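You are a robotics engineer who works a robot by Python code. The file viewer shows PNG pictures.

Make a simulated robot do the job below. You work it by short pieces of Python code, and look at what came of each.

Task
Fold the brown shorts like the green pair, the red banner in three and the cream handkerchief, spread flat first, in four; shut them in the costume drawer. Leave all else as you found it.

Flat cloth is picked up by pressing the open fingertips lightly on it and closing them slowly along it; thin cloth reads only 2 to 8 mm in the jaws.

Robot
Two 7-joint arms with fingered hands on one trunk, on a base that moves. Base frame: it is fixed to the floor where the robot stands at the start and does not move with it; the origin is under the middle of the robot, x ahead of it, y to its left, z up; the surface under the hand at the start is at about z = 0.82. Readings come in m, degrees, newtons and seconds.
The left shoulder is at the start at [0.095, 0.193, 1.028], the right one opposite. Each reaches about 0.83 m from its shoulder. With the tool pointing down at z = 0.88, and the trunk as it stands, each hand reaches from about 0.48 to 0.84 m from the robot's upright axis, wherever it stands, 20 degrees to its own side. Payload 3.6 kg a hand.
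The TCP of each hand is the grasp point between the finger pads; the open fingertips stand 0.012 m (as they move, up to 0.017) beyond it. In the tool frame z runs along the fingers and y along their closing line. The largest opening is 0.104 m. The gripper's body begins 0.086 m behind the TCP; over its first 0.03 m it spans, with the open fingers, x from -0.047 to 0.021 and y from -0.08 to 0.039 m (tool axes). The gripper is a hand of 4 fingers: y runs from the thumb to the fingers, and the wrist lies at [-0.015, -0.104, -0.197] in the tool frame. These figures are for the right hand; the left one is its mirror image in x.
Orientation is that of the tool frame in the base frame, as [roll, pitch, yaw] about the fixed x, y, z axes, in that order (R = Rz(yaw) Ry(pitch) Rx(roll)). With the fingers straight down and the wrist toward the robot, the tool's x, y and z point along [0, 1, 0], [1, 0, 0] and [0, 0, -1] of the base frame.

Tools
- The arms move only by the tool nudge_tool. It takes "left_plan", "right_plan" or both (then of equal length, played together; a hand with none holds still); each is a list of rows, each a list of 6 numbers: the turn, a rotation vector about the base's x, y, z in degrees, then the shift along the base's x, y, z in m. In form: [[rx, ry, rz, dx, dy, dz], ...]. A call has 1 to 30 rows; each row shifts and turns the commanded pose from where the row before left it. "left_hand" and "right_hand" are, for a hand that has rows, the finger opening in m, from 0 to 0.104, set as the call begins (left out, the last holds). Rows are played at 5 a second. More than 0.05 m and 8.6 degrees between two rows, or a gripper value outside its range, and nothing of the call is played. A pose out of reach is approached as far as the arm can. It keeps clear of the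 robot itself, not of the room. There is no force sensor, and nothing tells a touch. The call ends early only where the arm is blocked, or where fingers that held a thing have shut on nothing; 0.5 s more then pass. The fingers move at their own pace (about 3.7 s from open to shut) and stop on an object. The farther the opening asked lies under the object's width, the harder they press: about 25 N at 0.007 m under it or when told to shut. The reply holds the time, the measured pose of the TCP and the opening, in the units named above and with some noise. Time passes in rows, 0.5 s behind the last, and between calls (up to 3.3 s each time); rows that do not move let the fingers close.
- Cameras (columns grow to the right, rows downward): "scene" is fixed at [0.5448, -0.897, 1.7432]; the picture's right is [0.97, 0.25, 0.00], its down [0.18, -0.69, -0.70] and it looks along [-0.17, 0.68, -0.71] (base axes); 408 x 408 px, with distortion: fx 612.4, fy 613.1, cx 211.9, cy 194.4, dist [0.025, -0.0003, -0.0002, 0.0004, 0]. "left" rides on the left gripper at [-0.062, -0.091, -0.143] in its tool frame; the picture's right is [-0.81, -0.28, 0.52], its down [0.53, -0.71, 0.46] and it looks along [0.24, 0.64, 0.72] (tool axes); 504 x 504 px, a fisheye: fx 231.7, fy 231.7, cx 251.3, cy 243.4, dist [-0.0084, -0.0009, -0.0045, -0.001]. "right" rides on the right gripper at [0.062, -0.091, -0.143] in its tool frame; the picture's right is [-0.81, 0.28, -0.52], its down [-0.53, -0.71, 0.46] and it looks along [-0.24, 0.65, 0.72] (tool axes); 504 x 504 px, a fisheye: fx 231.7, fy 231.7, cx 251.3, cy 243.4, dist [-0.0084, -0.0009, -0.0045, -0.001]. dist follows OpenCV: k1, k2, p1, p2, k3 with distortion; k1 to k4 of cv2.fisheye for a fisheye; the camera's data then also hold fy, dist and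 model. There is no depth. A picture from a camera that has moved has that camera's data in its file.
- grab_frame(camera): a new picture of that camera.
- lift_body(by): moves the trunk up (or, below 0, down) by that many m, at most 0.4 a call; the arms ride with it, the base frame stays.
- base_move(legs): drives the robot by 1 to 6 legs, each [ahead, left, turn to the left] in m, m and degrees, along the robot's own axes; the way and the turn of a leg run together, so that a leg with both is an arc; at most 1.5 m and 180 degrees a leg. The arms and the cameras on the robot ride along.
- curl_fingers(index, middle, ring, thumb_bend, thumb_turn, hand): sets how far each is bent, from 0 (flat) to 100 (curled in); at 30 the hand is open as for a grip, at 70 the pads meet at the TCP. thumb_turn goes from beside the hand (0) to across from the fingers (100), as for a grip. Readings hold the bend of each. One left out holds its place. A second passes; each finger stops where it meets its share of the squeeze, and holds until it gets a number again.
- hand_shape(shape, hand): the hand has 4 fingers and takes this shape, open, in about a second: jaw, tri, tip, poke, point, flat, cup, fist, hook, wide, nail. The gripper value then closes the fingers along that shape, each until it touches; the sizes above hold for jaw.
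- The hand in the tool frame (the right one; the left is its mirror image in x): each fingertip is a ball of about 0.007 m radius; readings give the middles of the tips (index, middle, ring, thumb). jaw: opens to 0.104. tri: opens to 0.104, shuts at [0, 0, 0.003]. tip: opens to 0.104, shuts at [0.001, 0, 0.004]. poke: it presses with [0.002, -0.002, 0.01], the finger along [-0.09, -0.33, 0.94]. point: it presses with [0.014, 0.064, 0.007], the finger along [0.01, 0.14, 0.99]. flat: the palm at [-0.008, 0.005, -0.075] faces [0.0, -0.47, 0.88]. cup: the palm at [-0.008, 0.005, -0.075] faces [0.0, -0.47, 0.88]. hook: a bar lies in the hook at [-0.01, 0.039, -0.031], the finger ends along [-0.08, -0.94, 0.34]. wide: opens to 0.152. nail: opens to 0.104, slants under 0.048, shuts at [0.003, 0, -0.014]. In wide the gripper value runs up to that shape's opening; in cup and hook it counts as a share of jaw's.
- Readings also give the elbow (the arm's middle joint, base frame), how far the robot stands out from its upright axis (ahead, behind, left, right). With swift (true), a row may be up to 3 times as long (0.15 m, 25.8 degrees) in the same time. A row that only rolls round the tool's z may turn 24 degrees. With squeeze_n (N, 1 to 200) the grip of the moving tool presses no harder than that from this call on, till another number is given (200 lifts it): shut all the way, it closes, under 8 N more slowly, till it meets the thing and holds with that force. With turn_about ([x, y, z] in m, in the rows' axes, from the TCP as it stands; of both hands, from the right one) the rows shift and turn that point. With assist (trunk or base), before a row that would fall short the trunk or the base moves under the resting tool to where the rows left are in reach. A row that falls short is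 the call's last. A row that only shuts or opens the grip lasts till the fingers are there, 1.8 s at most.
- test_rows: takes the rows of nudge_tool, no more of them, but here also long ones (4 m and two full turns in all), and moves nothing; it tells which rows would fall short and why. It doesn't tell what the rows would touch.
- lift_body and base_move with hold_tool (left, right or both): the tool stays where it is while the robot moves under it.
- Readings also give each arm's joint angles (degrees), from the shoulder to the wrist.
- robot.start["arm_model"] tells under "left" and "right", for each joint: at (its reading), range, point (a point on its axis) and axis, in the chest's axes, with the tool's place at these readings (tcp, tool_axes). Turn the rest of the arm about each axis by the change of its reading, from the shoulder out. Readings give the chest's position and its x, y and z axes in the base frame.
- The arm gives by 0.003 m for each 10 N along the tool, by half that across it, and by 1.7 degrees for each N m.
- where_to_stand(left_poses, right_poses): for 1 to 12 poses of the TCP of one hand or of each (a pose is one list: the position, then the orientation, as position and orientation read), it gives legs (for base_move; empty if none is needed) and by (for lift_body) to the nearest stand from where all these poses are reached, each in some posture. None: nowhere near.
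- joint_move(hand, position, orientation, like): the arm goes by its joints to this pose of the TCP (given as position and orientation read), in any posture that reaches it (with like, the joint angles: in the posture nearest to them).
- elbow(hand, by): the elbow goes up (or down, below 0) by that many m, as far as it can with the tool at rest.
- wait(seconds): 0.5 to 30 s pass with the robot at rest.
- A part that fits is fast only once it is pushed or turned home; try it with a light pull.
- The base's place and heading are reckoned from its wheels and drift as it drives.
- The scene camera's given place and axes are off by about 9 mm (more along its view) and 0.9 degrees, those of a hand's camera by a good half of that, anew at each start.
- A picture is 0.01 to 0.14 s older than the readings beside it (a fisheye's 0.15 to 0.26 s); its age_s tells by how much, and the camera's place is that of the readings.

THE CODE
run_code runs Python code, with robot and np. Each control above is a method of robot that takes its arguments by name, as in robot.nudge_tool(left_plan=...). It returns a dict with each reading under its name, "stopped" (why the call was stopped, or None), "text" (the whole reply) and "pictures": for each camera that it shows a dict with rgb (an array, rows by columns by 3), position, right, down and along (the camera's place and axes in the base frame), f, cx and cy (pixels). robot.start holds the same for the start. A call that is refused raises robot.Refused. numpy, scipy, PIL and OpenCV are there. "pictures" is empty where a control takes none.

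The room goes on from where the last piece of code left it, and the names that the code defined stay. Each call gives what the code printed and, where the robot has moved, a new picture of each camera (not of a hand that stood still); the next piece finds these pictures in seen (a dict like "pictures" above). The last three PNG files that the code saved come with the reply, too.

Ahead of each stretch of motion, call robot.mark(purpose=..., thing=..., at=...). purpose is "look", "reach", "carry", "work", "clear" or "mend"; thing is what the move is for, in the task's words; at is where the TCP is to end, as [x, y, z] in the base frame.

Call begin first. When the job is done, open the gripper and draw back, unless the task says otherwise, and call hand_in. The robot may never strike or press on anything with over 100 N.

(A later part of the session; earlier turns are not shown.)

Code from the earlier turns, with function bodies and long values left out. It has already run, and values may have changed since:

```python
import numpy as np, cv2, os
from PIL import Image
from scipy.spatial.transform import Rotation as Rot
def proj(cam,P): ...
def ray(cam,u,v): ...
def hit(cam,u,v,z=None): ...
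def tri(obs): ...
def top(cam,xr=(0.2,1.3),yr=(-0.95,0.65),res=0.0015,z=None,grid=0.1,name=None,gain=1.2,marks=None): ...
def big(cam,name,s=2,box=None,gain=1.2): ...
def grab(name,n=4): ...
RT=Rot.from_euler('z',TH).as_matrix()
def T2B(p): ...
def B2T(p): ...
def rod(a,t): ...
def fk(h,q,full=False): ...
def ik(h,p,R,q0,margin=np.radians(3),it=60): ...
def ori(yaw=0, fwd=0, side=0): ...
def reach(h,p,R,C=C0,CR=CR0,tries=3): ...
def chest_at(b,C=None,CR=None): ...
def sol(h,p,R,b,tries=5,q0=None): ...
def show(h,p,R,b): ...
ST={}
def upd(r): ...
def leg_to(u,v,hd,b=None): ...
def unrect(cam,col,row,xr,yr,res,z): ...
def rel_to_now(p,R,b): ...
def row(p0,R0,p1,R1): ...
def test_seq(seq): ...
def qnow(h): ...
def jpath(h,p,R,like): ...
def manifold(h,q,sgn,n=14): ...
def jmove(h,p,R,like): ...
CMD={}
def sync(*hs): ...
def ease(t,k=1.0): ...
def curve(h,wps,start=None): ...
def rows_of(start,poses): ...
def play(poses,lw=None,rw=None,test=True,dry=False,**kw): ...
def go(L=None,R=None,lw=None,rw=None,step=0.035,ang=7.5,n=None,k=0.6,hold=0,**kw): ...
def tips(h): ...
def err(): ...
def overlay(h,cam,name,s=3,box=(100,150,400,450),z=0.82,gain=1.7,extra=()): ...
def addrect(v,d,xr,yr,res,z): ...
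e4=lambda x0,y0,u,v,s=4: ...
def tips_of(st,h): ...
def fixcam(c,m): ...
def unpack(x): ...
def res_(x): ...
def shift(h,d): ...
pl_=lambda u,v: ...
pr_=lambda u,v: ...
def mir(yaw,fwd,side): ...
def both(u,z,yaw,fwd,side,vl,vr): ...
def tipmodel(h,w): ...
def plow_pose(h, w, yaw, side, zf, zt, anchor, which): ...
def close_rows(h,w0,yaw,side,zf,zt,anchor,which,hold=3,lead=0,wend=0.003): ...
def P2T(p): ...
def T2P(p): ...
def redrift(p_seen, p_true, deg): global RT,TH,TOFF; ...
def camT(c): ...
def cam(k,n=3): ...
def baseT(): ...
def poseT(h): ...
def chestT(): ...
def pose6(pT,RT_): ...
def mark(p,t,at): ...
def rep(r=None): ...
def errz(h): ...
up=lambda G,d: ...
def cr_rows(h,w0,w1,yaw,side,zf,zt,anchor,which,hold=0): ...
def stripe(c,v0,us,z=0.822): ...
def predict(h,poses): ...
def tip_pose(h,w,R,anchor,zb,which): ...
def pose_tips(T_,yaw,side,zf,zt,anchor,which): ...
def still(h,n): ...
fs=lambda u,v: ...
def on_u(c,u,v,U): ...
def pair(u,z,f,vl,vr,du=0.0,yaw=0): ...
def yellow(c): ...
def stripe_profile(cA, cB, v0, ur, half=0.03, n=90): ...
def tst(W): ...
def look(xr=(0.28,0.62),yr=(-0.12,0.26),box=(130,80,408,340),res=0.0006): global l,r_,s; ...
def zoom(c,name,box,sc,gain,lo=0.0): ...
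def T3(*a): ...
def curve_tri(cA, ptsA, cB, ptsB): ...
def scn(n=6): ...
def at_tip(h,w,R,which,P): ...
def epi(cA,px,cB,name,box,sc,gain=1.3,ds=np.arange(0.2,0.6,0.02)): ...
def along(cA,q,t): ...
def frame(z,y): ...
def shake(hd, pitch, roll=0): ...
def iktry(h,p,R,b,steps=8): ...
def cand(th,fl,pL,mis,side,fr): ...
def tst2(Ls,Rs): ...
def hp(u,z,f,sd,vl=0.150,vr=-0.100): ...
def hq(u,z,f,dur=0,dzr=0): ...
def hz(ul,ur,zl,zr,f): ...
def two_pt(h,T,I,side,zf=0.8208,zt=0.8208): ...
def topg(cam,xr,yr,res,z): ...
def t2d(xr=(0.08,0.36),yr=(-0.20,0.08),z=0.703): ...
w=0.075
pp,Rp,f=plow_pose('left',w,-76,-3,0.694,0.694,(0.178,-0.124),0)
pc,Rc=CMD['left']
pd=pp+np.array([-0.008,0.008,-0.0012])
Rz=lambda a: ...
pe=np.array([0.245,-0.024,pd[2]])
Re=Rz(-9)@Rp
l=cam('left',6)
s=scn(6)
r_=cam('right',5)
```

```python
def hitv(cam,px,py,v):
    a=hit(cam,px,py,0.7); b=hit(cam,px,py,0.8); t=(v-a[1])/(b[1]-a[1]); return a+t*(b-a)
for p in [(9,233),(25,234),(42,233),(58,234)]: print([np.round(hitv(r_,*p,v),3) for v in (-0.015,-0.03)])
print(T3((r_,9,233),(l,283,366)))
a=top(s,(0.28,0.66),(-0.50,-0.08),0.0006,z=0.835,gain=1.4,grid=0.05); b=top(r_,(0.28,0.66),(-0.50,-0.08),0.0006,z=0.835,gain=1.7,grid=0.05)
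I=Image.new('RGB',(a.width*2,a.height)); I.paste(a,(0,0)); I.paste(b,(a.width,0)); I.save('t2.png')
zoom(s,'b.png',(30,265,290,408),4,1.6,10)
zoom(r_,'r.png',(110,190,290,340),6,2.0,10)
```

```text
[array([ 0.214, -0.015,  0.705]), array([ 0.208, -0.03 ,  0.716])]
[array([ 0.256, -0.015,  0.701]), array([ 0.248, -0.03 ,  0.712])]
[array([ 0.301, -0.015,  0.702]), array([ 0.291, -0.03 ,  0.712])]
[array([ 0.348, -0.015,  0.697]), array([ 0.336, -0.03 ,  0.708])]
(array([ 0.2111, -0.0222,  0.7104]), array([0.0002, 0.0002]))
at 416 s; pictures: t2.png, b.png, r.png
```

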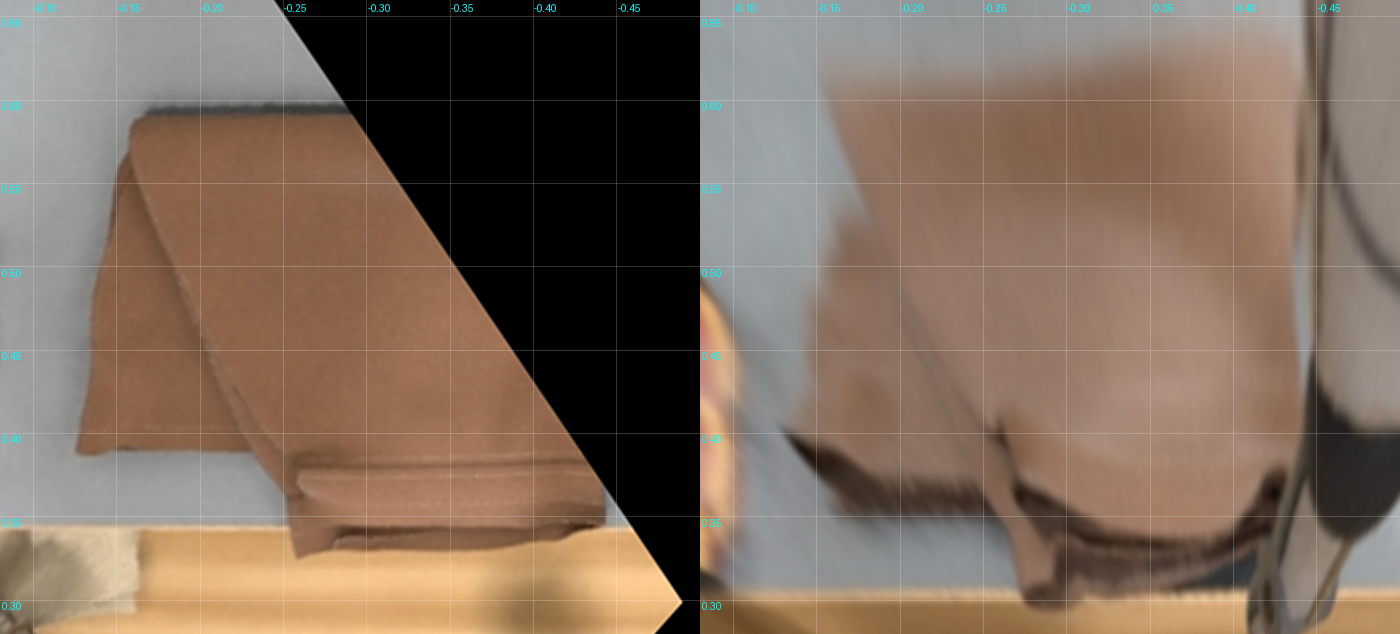

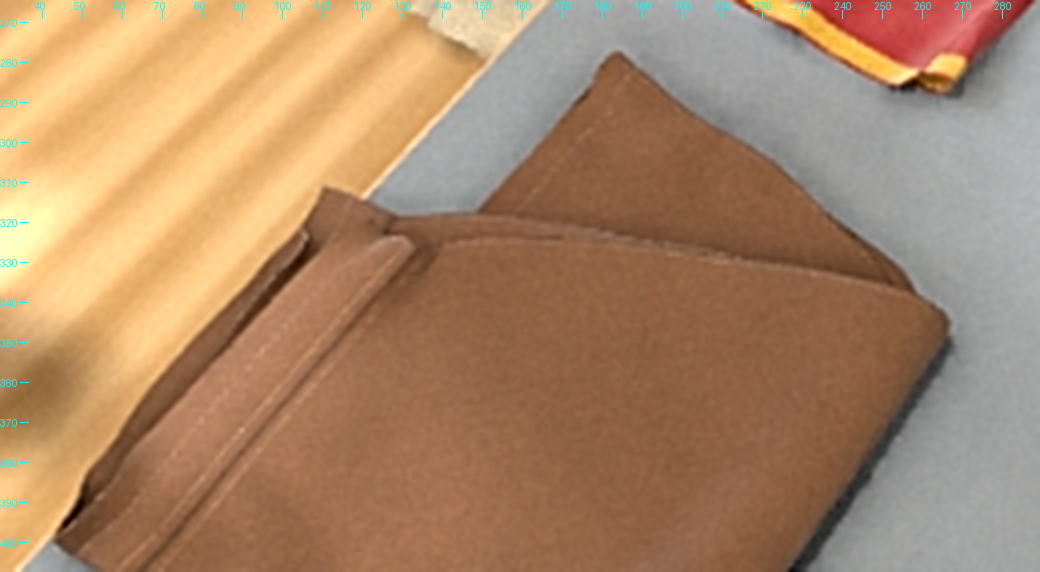

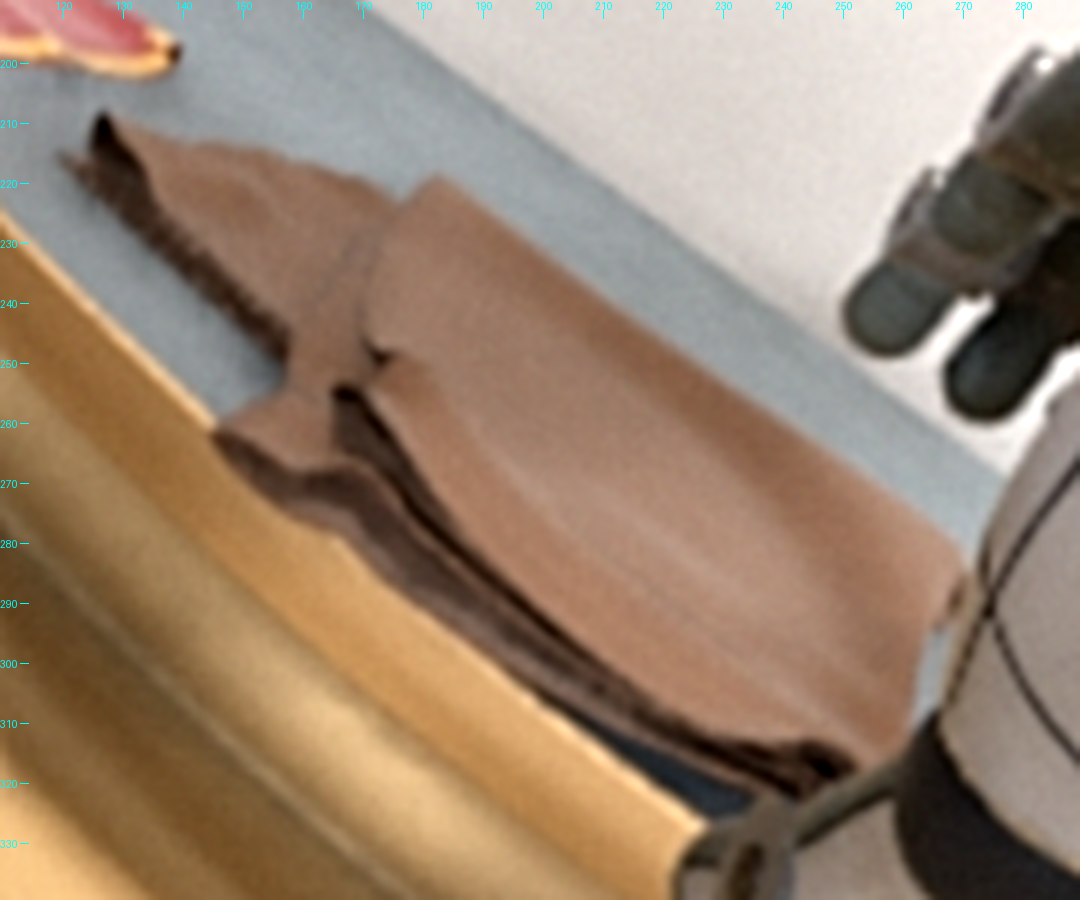

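```python
vl,vr=-0.195,-0.405
GL=(np.array([0.572,vl,0.834]),ori(0,0,0)); GR=(np.array([0.572,vr,0.834]),ori(0,0,0))
def toP(G):
    return list(map(float,T2P(G[0])))+list(map(float,Rot.from_matrix(RT@G[1]).as_euler('xyz',degrees=True)))
x=robot.where_to_stand(left_poses=[toP(GL)],right_poses=[toP(GR)]); print(x['text'][:600])
for b in [(-0.205,-0.31,0),(-0.185,-0.31,0)]:
    print(b,test_seq([(np.array(b),up(GL,0.08),up(GR,0.08)),(np.array(b),GL,GR)])[:700])
```

```text
legs: [[0.3, -0.075, 0.0]]
by: 0.0
(-0.205, -0.31, 0) left hand would fall short: row 2 (row 2: the arm is stretched; short by 0.06 m and 0.0 degrees; the last pose is in reach with the trunk moved by -0.05 m; with assist the robot looks for a place from which the rows are in reach)
right hand would fall short: row 2 (row 2: the arm is stretched; short by 0.08 m and 0.0 degrees; the last pose is in reach with the trunk moved by -0.05 m; with assist the robot looks for a place from which the rows are in reach)
left fingertips at the last pose, as now bent (base frame): [[0.436, -0.242, 0.83], [0.443, -0.227, 0.83], [0.45, -0.211, 0.834], [0.355, -0.203, 0.831]]
right fingertips at the last pose, as now bent (base frame): [[0.362, -0.426, 0.83], 
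(-0.185, -0.31, 0) every row is in reach
left fingertips at the last pose, as now bent (base frame): [[0.418, -0.235, 0.83], [0.425, -0.219, 0.83], [0.431, -0.203, 0.834], [0.337, -0.195, 0.831]]
right fingertips at the last pose, as now bent (base frame): [[0.343, -0.418, 0.83], [0.337, -0.434, 0.83], [0.331, -0.45, 0.834], [0.262, -0.393, 0.831]]
at 416 s; pictures: scene
```

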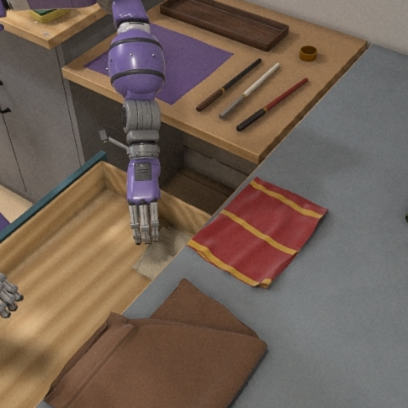

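```python
B1=np.array([-0.205,-0.31,0])
AL=rel_to_now([0.45,vl,1.0],ori(0,10,0),B1); AR=rel_to_now([0.45,vr,1.0],ori(0,10,0),B1)
Lw=[(np.array([0.235,-0.07,0.90]),ori(-28,12,0)),AL]; Rw=[AR]
print(predict('left',Lw),predict('right',Rw))
mark('reach','brown shorts',[0.572,-0.30,0.834])
r=go(L=Lw,R=Rw,lw=0.07,rw=0.07)
if r is not None and not r.get('stopped'):
    r=upd(robot.base_move(legs=[leg_to(*B1)])); sync(); print(r['stopped'],baseT())
    r=upd(robot.lift_body(by=-0.07)); sync(); print(r['stopped'],chestT()[0])
print(poseT('left')[0],poseT('right')[0],ST['left_joint angles'],ST['right_joint angles'])
look((0.28,0.68),(-0.50,-0.08),box=(0,150,320,408))
```

```text
(np.float64(1.016), np.float64(1.173), array([ 150.,   28., -144.,   73.,  -27.,   19.,  169.])) (np.float64(1.084), np.float64(1.074), array([117.,  34., -80.,  94.,  47., -75.,  62.]))
None [-0.20948757 -0.30761361 -0.1       ]
None [-0.13933057 -0.30681092  1.086     ]
[ 0.44897202 -0.19468701  0.934     ] [ 0.44711265 -0.4053551   0.9319    ] [113.6, 36.1, -69.2, 97.5, 43.9, -79.3, 56.9] [95.8, 23.3, -43.4, 97.5, 26.7, -91.6, 42.7]
at 422 s; pictures: scene, right, left, s.png, lr.png, t2.png
```

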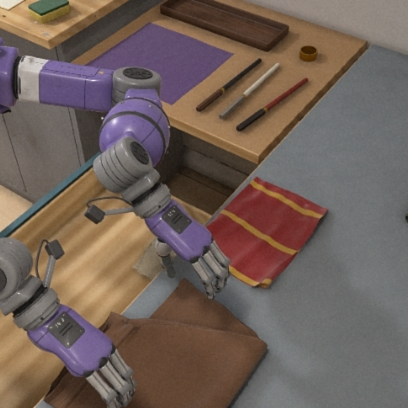

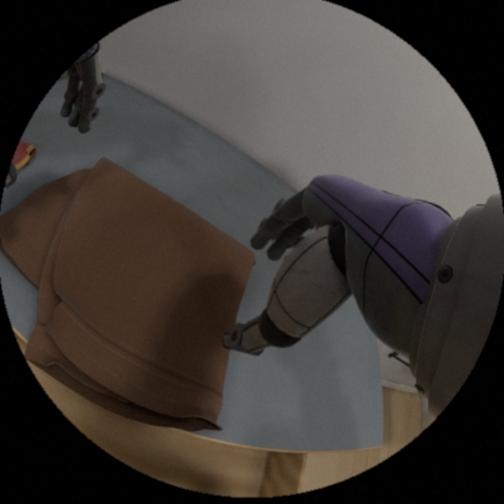

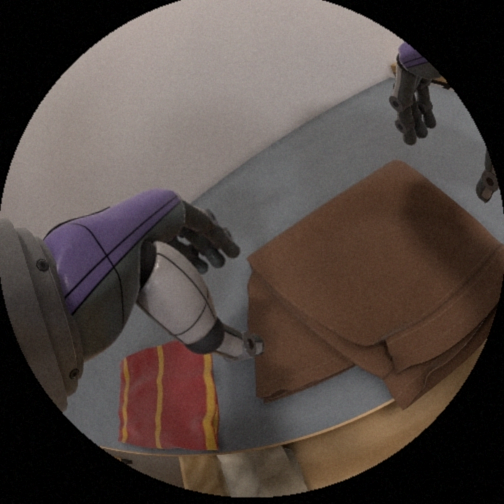

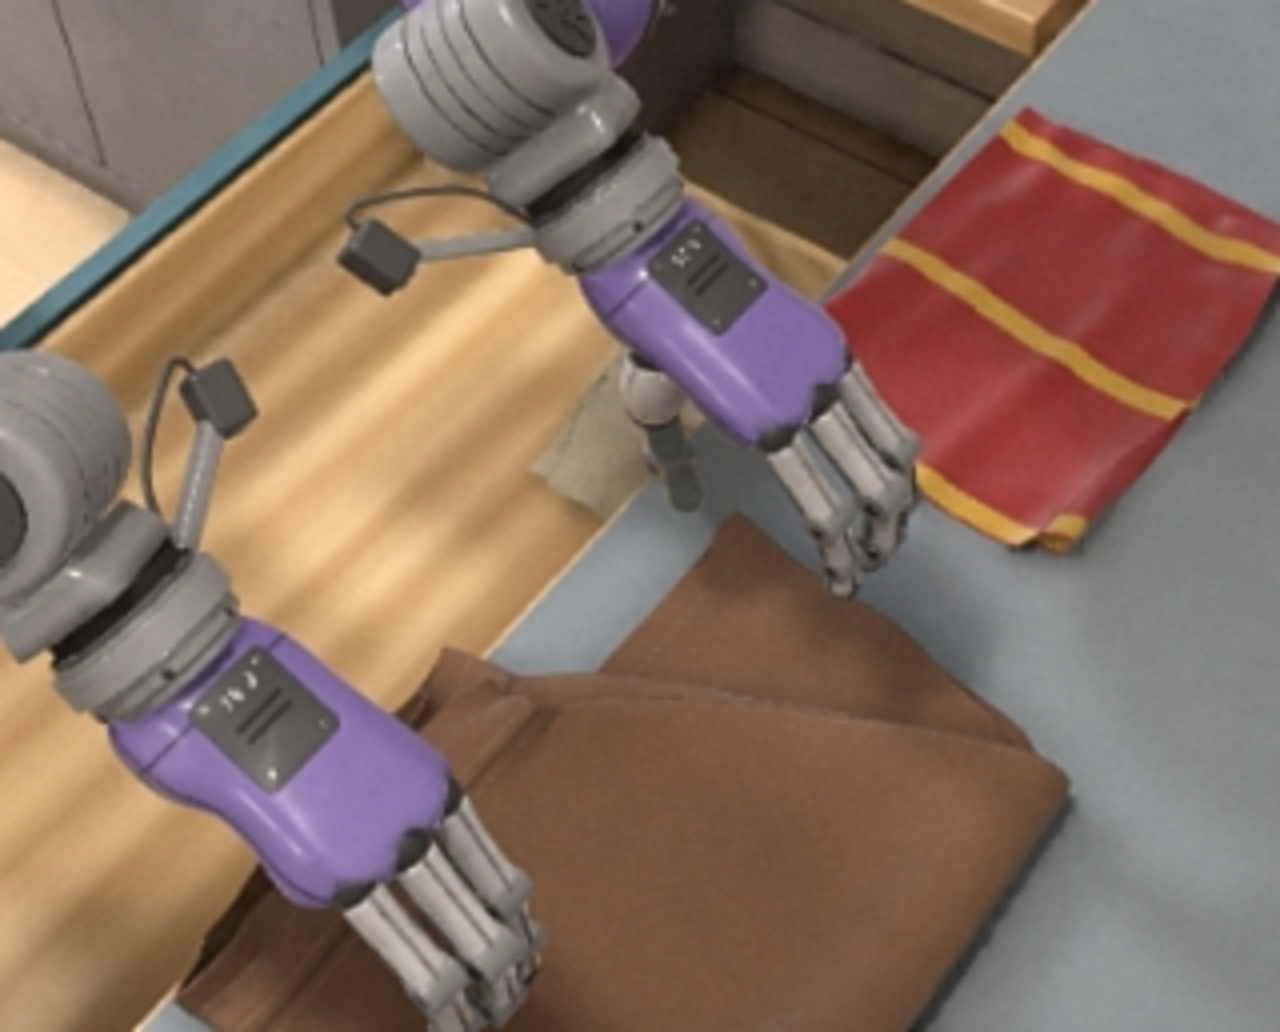

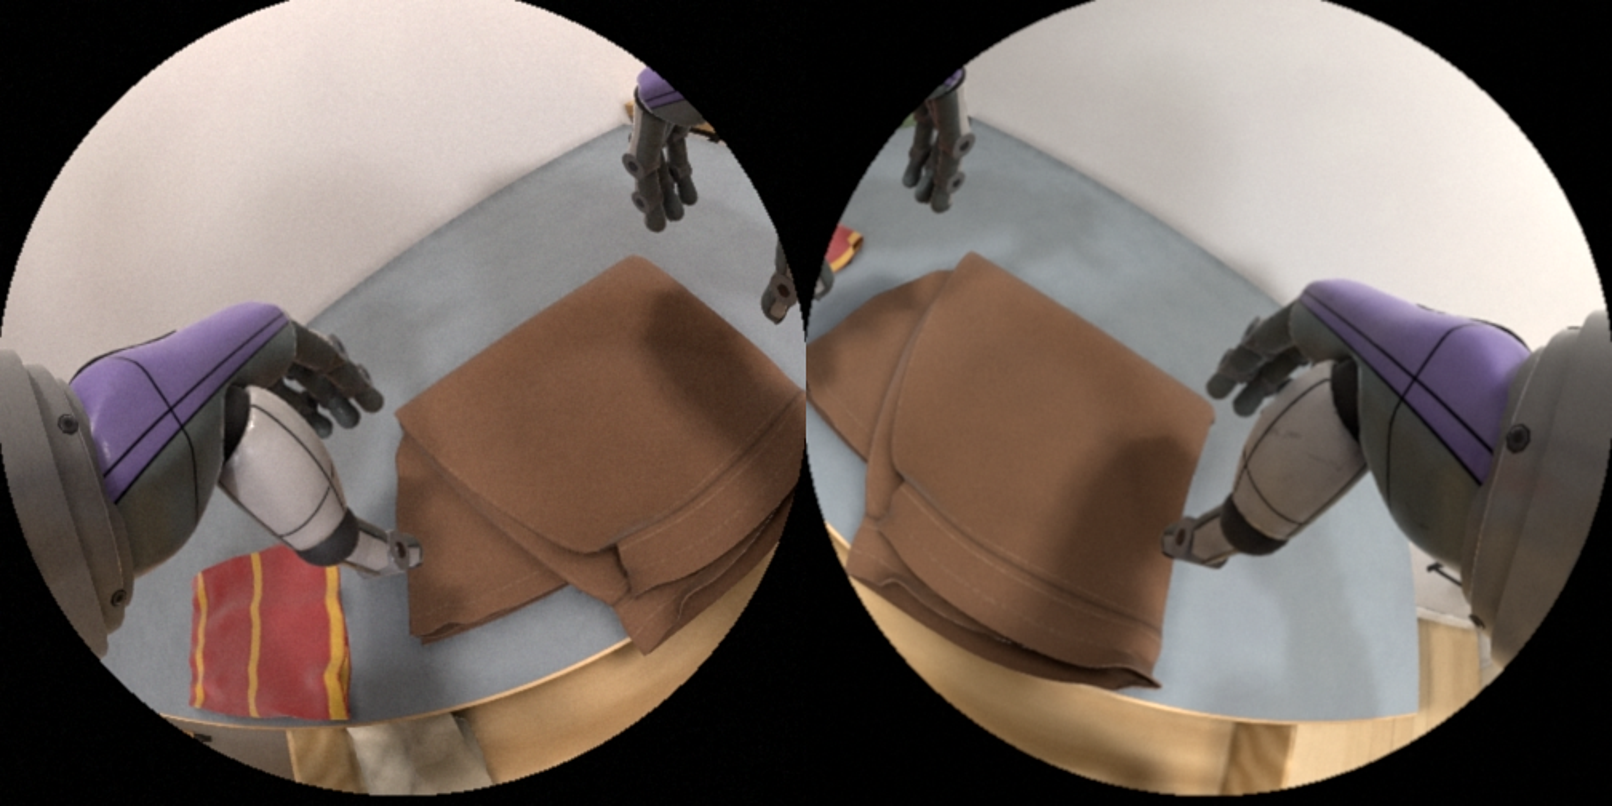

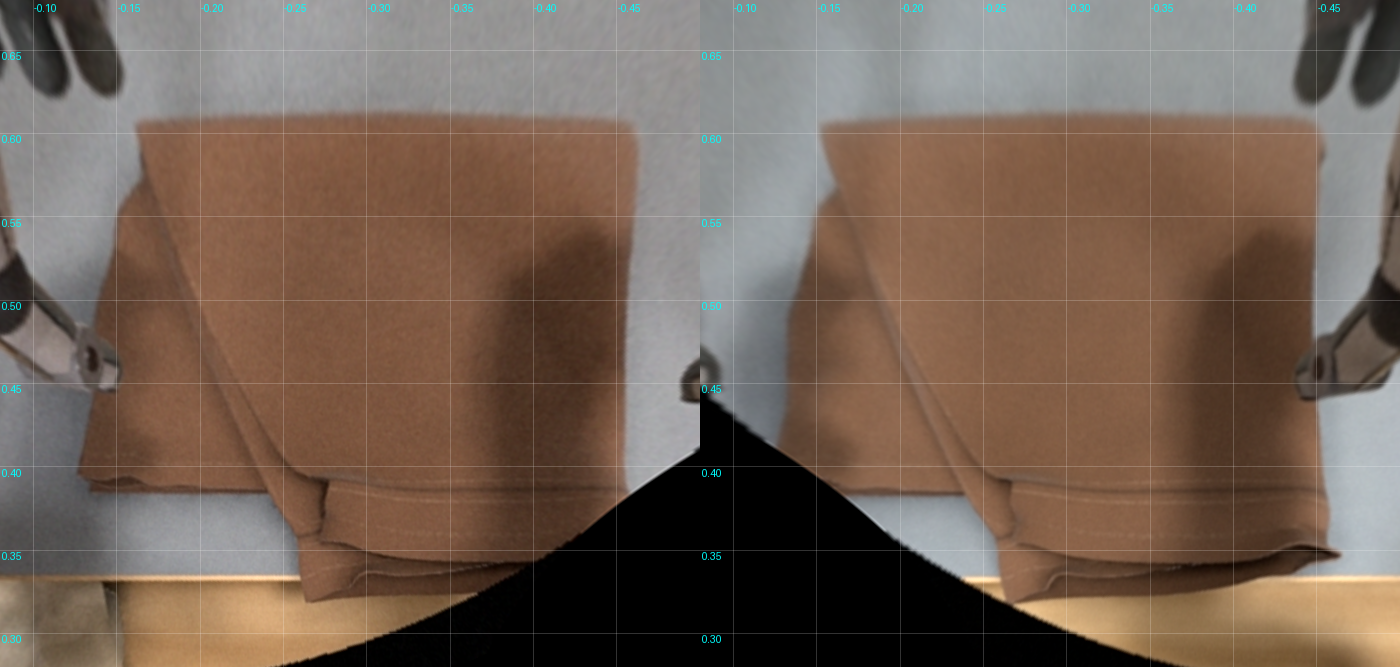

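```python
w=0.05; vl,vr=-0.208,-0.41
GL=plow_pose('left',w,0,0,0.8215,0.8235,(0.606,vl-0.006),0)[:2]; GR=plow_pose('right',w,0,0,0.8215,0.8235,(0.606,vr+0.006),0)[:2]
print(GL[0],GR[0])
print(tst([(up(GL,0.045),up(GR,0.045)),(GL,GR)])[:200])
print(predict('left',[up(GL,0.045),GL]),predict('right',[up(GR,0.045),GR]))
mark('reach','brown shorts',GL[0])
r=go(L=[up(GL,0.045)],R=[up(GR,0.045)],lw=w,rw=w,step=0.025,hold=1); err()
bL,bR=errz('left'),errz('right')
l=cam('left',4); r_=cam('right',4); s=scn(4)
overlay('left',l,'a.png',s=4,box=(150,170,390,410),z=0.835,gain=1.6)
overlay('right',r_,'b.png',s=4,box=(120,170,360,410),z=0.835,gain=1.8)
big(s,'s.png',6,box=(150,250,320,408))
```

```text
[ 0.57353876 -0.208       0.83321191] [ 0.57353876 -0.41        0.83321191]
every row is in reach
(np.float64(0.96), np.float64(0.98), array([116.,   4., -70.,  24.,  55., -56.,  23.])) (np.float64(0.957), np.float64(0.973), array([113.,  -0., -45.,  21.,  34., -59.,  17.]))
left err [-0.4  0.1 -1.2] rot [-0.2 -0.3  0. ] w 0.0504 bend [51.0, 50.0, 51.0, 50.0, 100.0] tipz [0.8656 0.8656 0.8699 0.8675]
right err [-0.2 -0.1 -1. ] rot [0.2 0.3 0.1] w 0.0498 bend [51.0, 50.0, 51.0, 50.0, 100.0] tipz [0.8658 0.8658 0.8695 0.8674]
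at 425 s; pictures: scene, right, left, a.png, b.png, s.png
```

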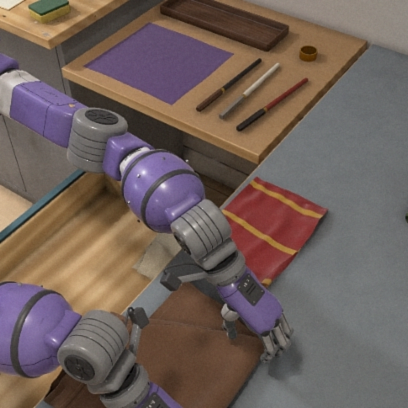

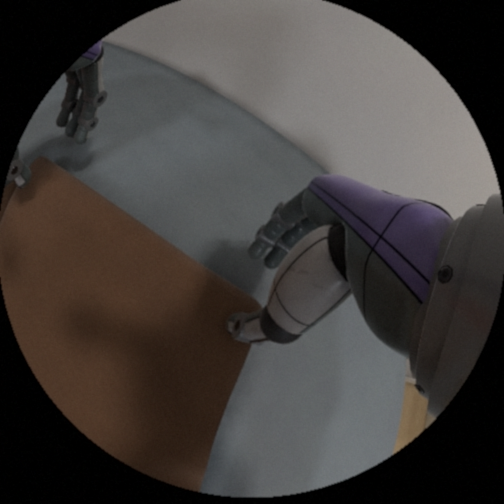

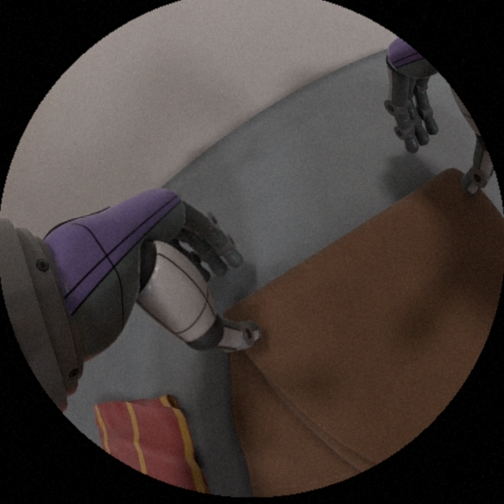

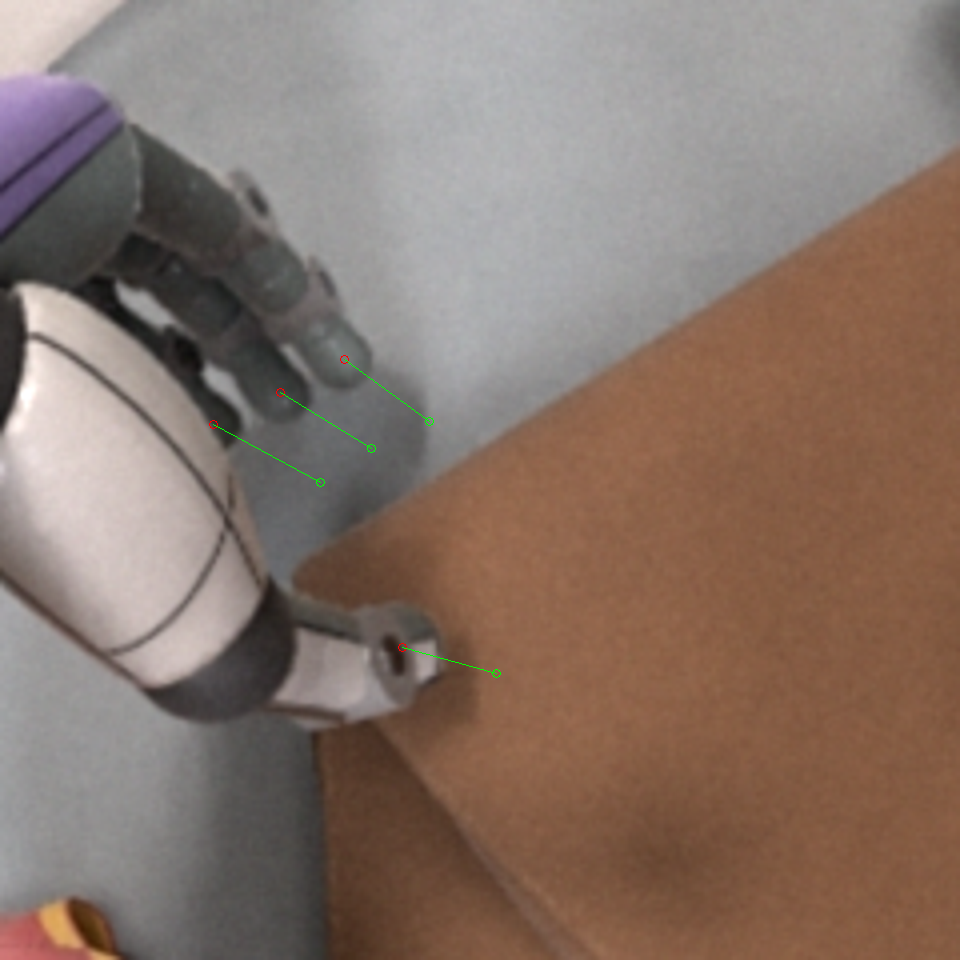

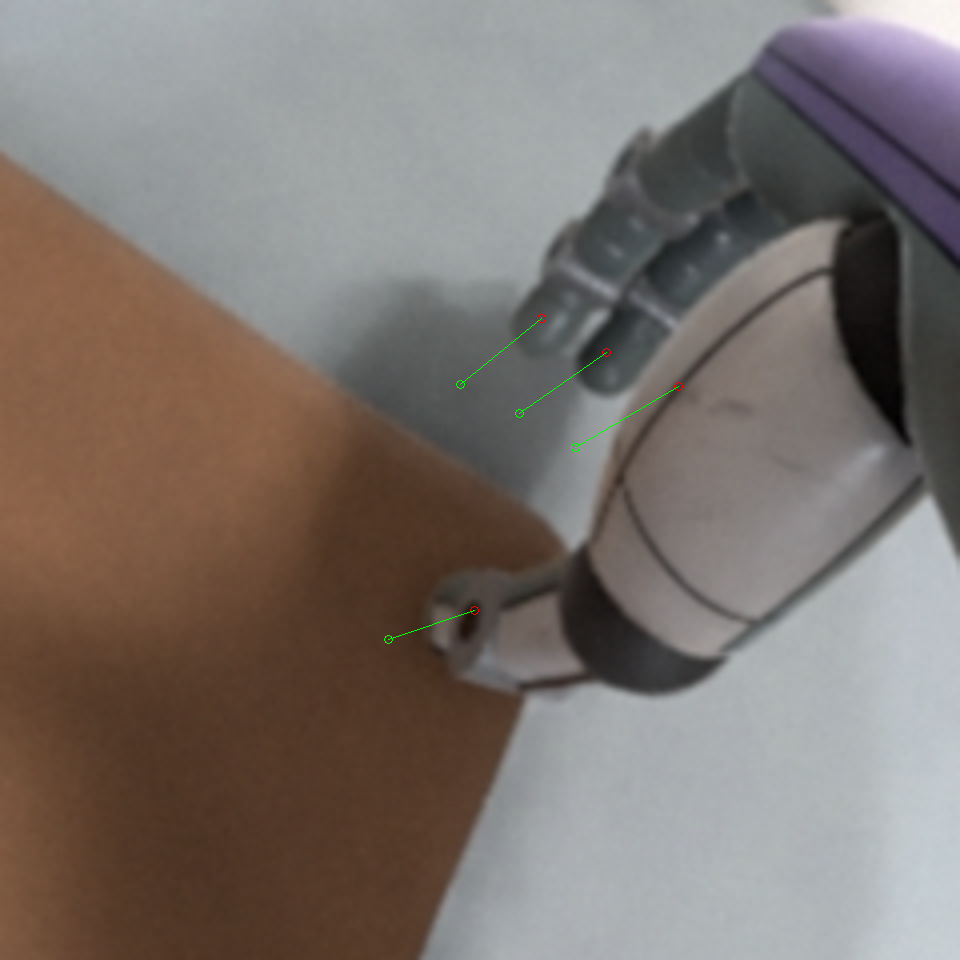

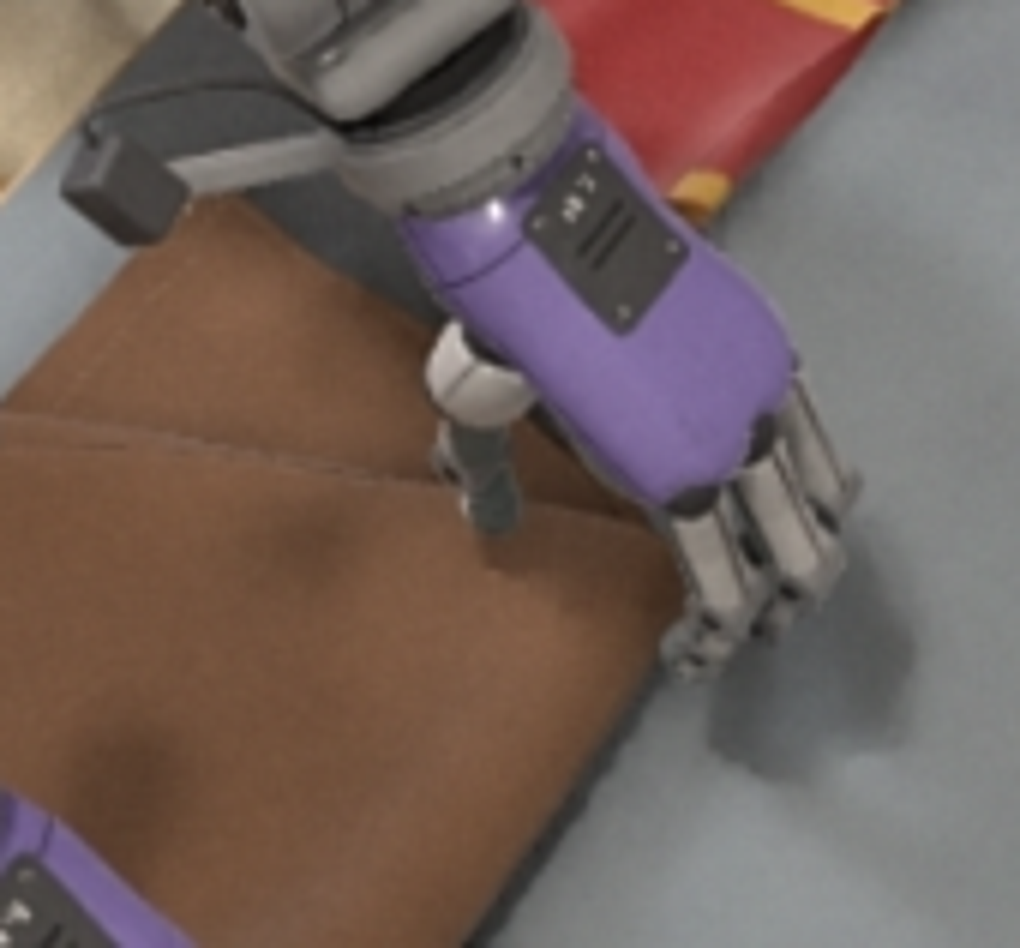

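```python
d=np.array([-0.002,0,0.0014])
r=go(L=[(GL[0]+d,GL[1])],R=[(GR[0]+d,GR[1])],step=0.012,hold=1); err()
l=cam('left',4); r_=cam('right',4); s=scn(4)
big(l,'a.png',3,box=(150,120,504,410),gain=1.6)
big(r_,'b.png',3,box=(0,120,354,410),gain=1.8)
big(s,'s.png',6,box=(150,250,320,408))
```

```text
left err [-1.1 -0.9  3.4] rot [-0.3 -0.1 -0.1] w 0.0496 bend [51.0, 50.0, 51.0, 51.0, 100.0] tipz [0.8265 0.8265 0.8307 0.8283]
right err [-0.5  0.3  3.8] rot [0.3 0.3 0.1] w 0.0494 bend [51.0, 50.0, 51.0, 52.0, 100.0] tipz [0.827  0.827  0.8307 0.8286]
at 426 s; pictures: scene, right, left, a.png, b.png, s.png
```

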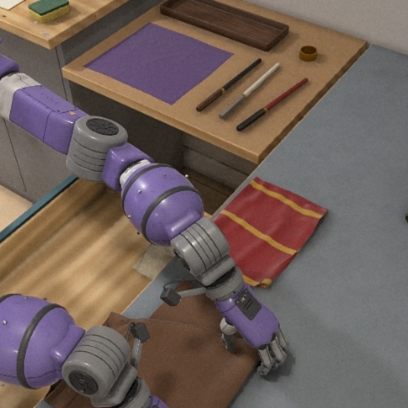

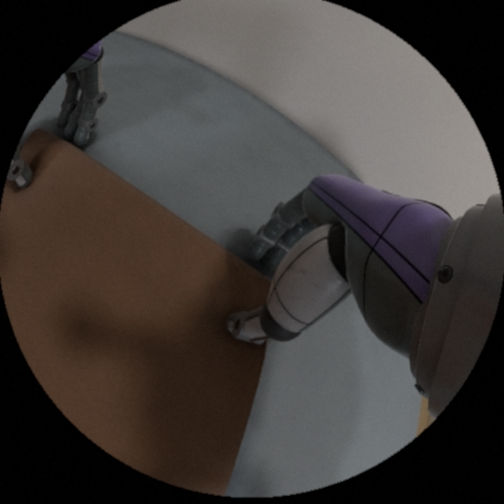

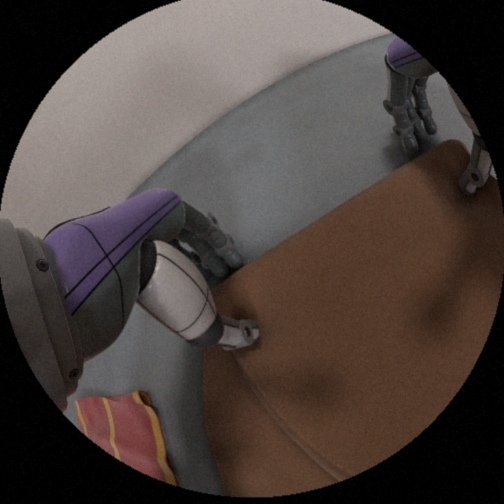

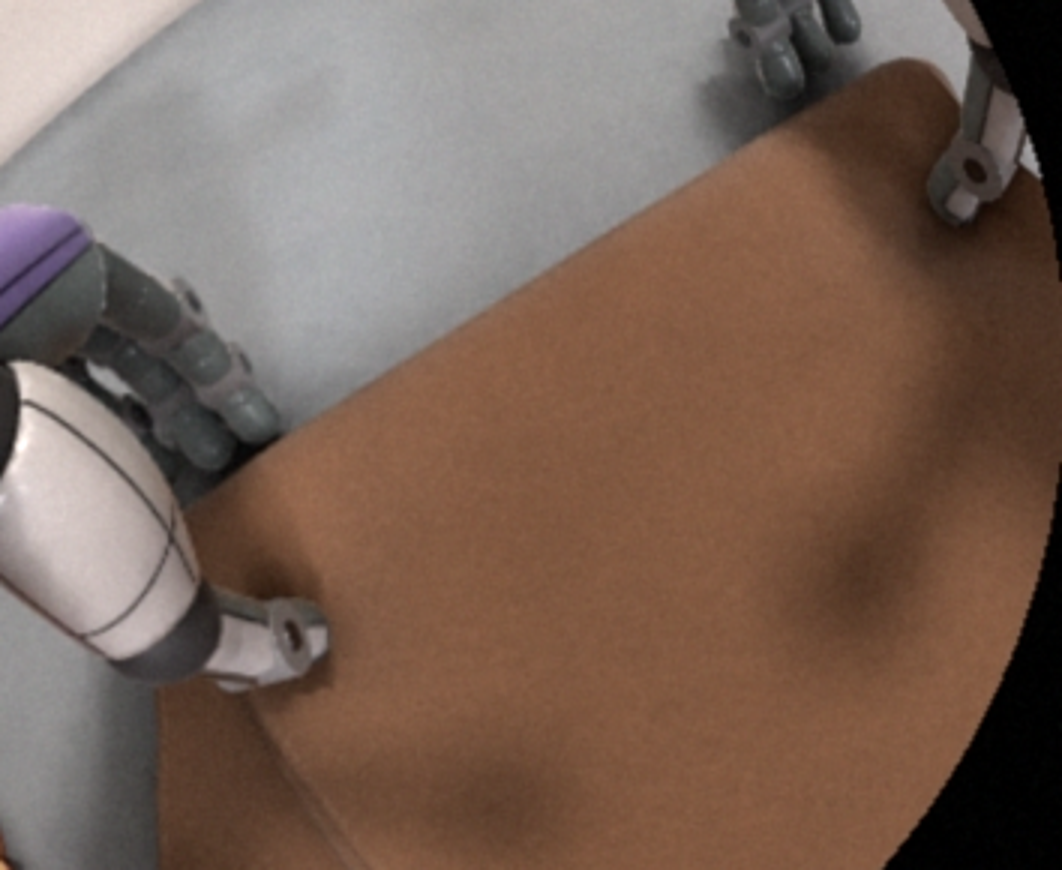

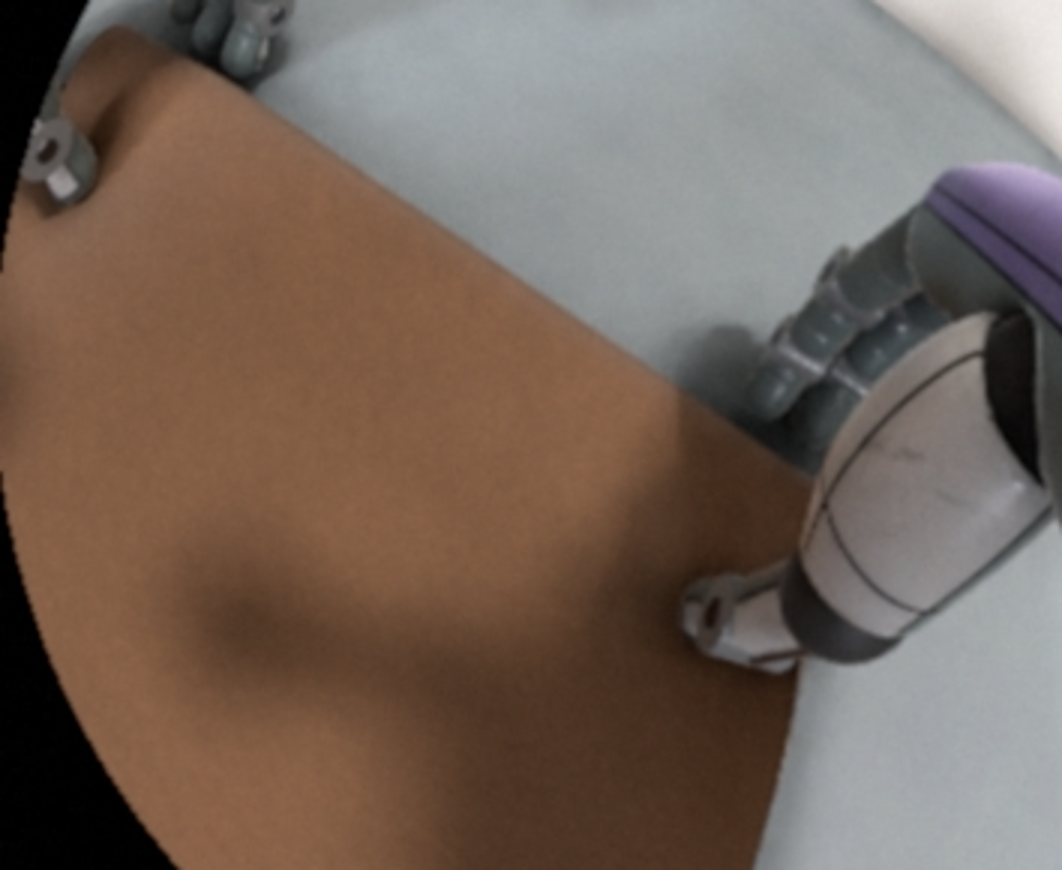

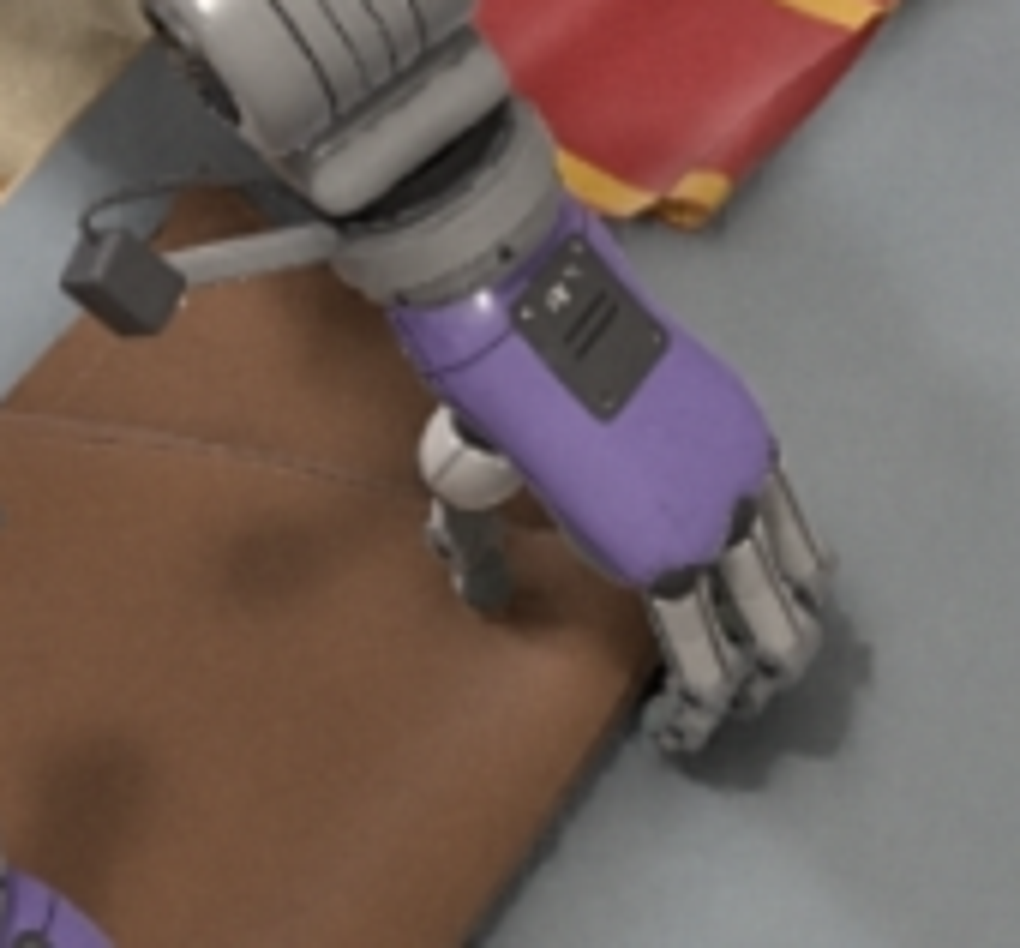

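```python
GL=plow_pose('left',w,0,0,0.8212,0.8272,(0.603,vl-0.006),0); GR=plow_pose('right',w,0,0,0.8212,0.8272,(0.603,vr+0.006),0); print(GL[2],GL[0]); GL=GL[:2]; GR=GR[:2]
r=go(L=[GL],R=[GR],n=2,hold=0); 
if r is not None:
    err()
    r=play({'left':still('left',10),'right':still('right',10)},lw=0.0,rw=0.0); err()
l=cam('left',4); r_=cam('right',4); s=scn(4)
big(l,'a.png',3,box=(150,120,504,410),gain=1.6)
big(r_,'b.png',3,box=(0,120,354,410),gain=1.8)
big(s,'s.png',6,box=(150,250,320,408))
```

```text
-4.0 [ 0.57087912 -0.208       0.83489073]
left err [-2.3 -0.9  2.1] rot [-0.  -1.4 -0.2] w 0.0498 bend [51.0, 50.0, 51.0, 53.0, 100.0] tipz [0.8243 0.8243 0.8286 0.8286]
right err [-2.   0.7  2.4] rot [ 0.  -1.8  0.1] w 0.0509 bend [51.0, 50.0, 51.0, 50.0, 100.0] tipz [0.8251 0.8251 0.8289 0.8287]
left err [-1.8 -2.6  3.2] rot [-0.2 -1.6  0.2] w 0.0 bend [71.0, 71.0, 72.0, 62.0, 100.0] tipz [0.8277 0.8266 0.831  0.8301]
right err [-1.6  1.1  3.3] rot [ 0.  -1.9  0.2] w 0.0 bend [70.0, 71.0, 71.0, 63.0, 100.0] tipz [0.8268 0.8261 0.8302 0.8288]
at 432 s; pictures: scene, right, left, a.png, b.png, s.png
```

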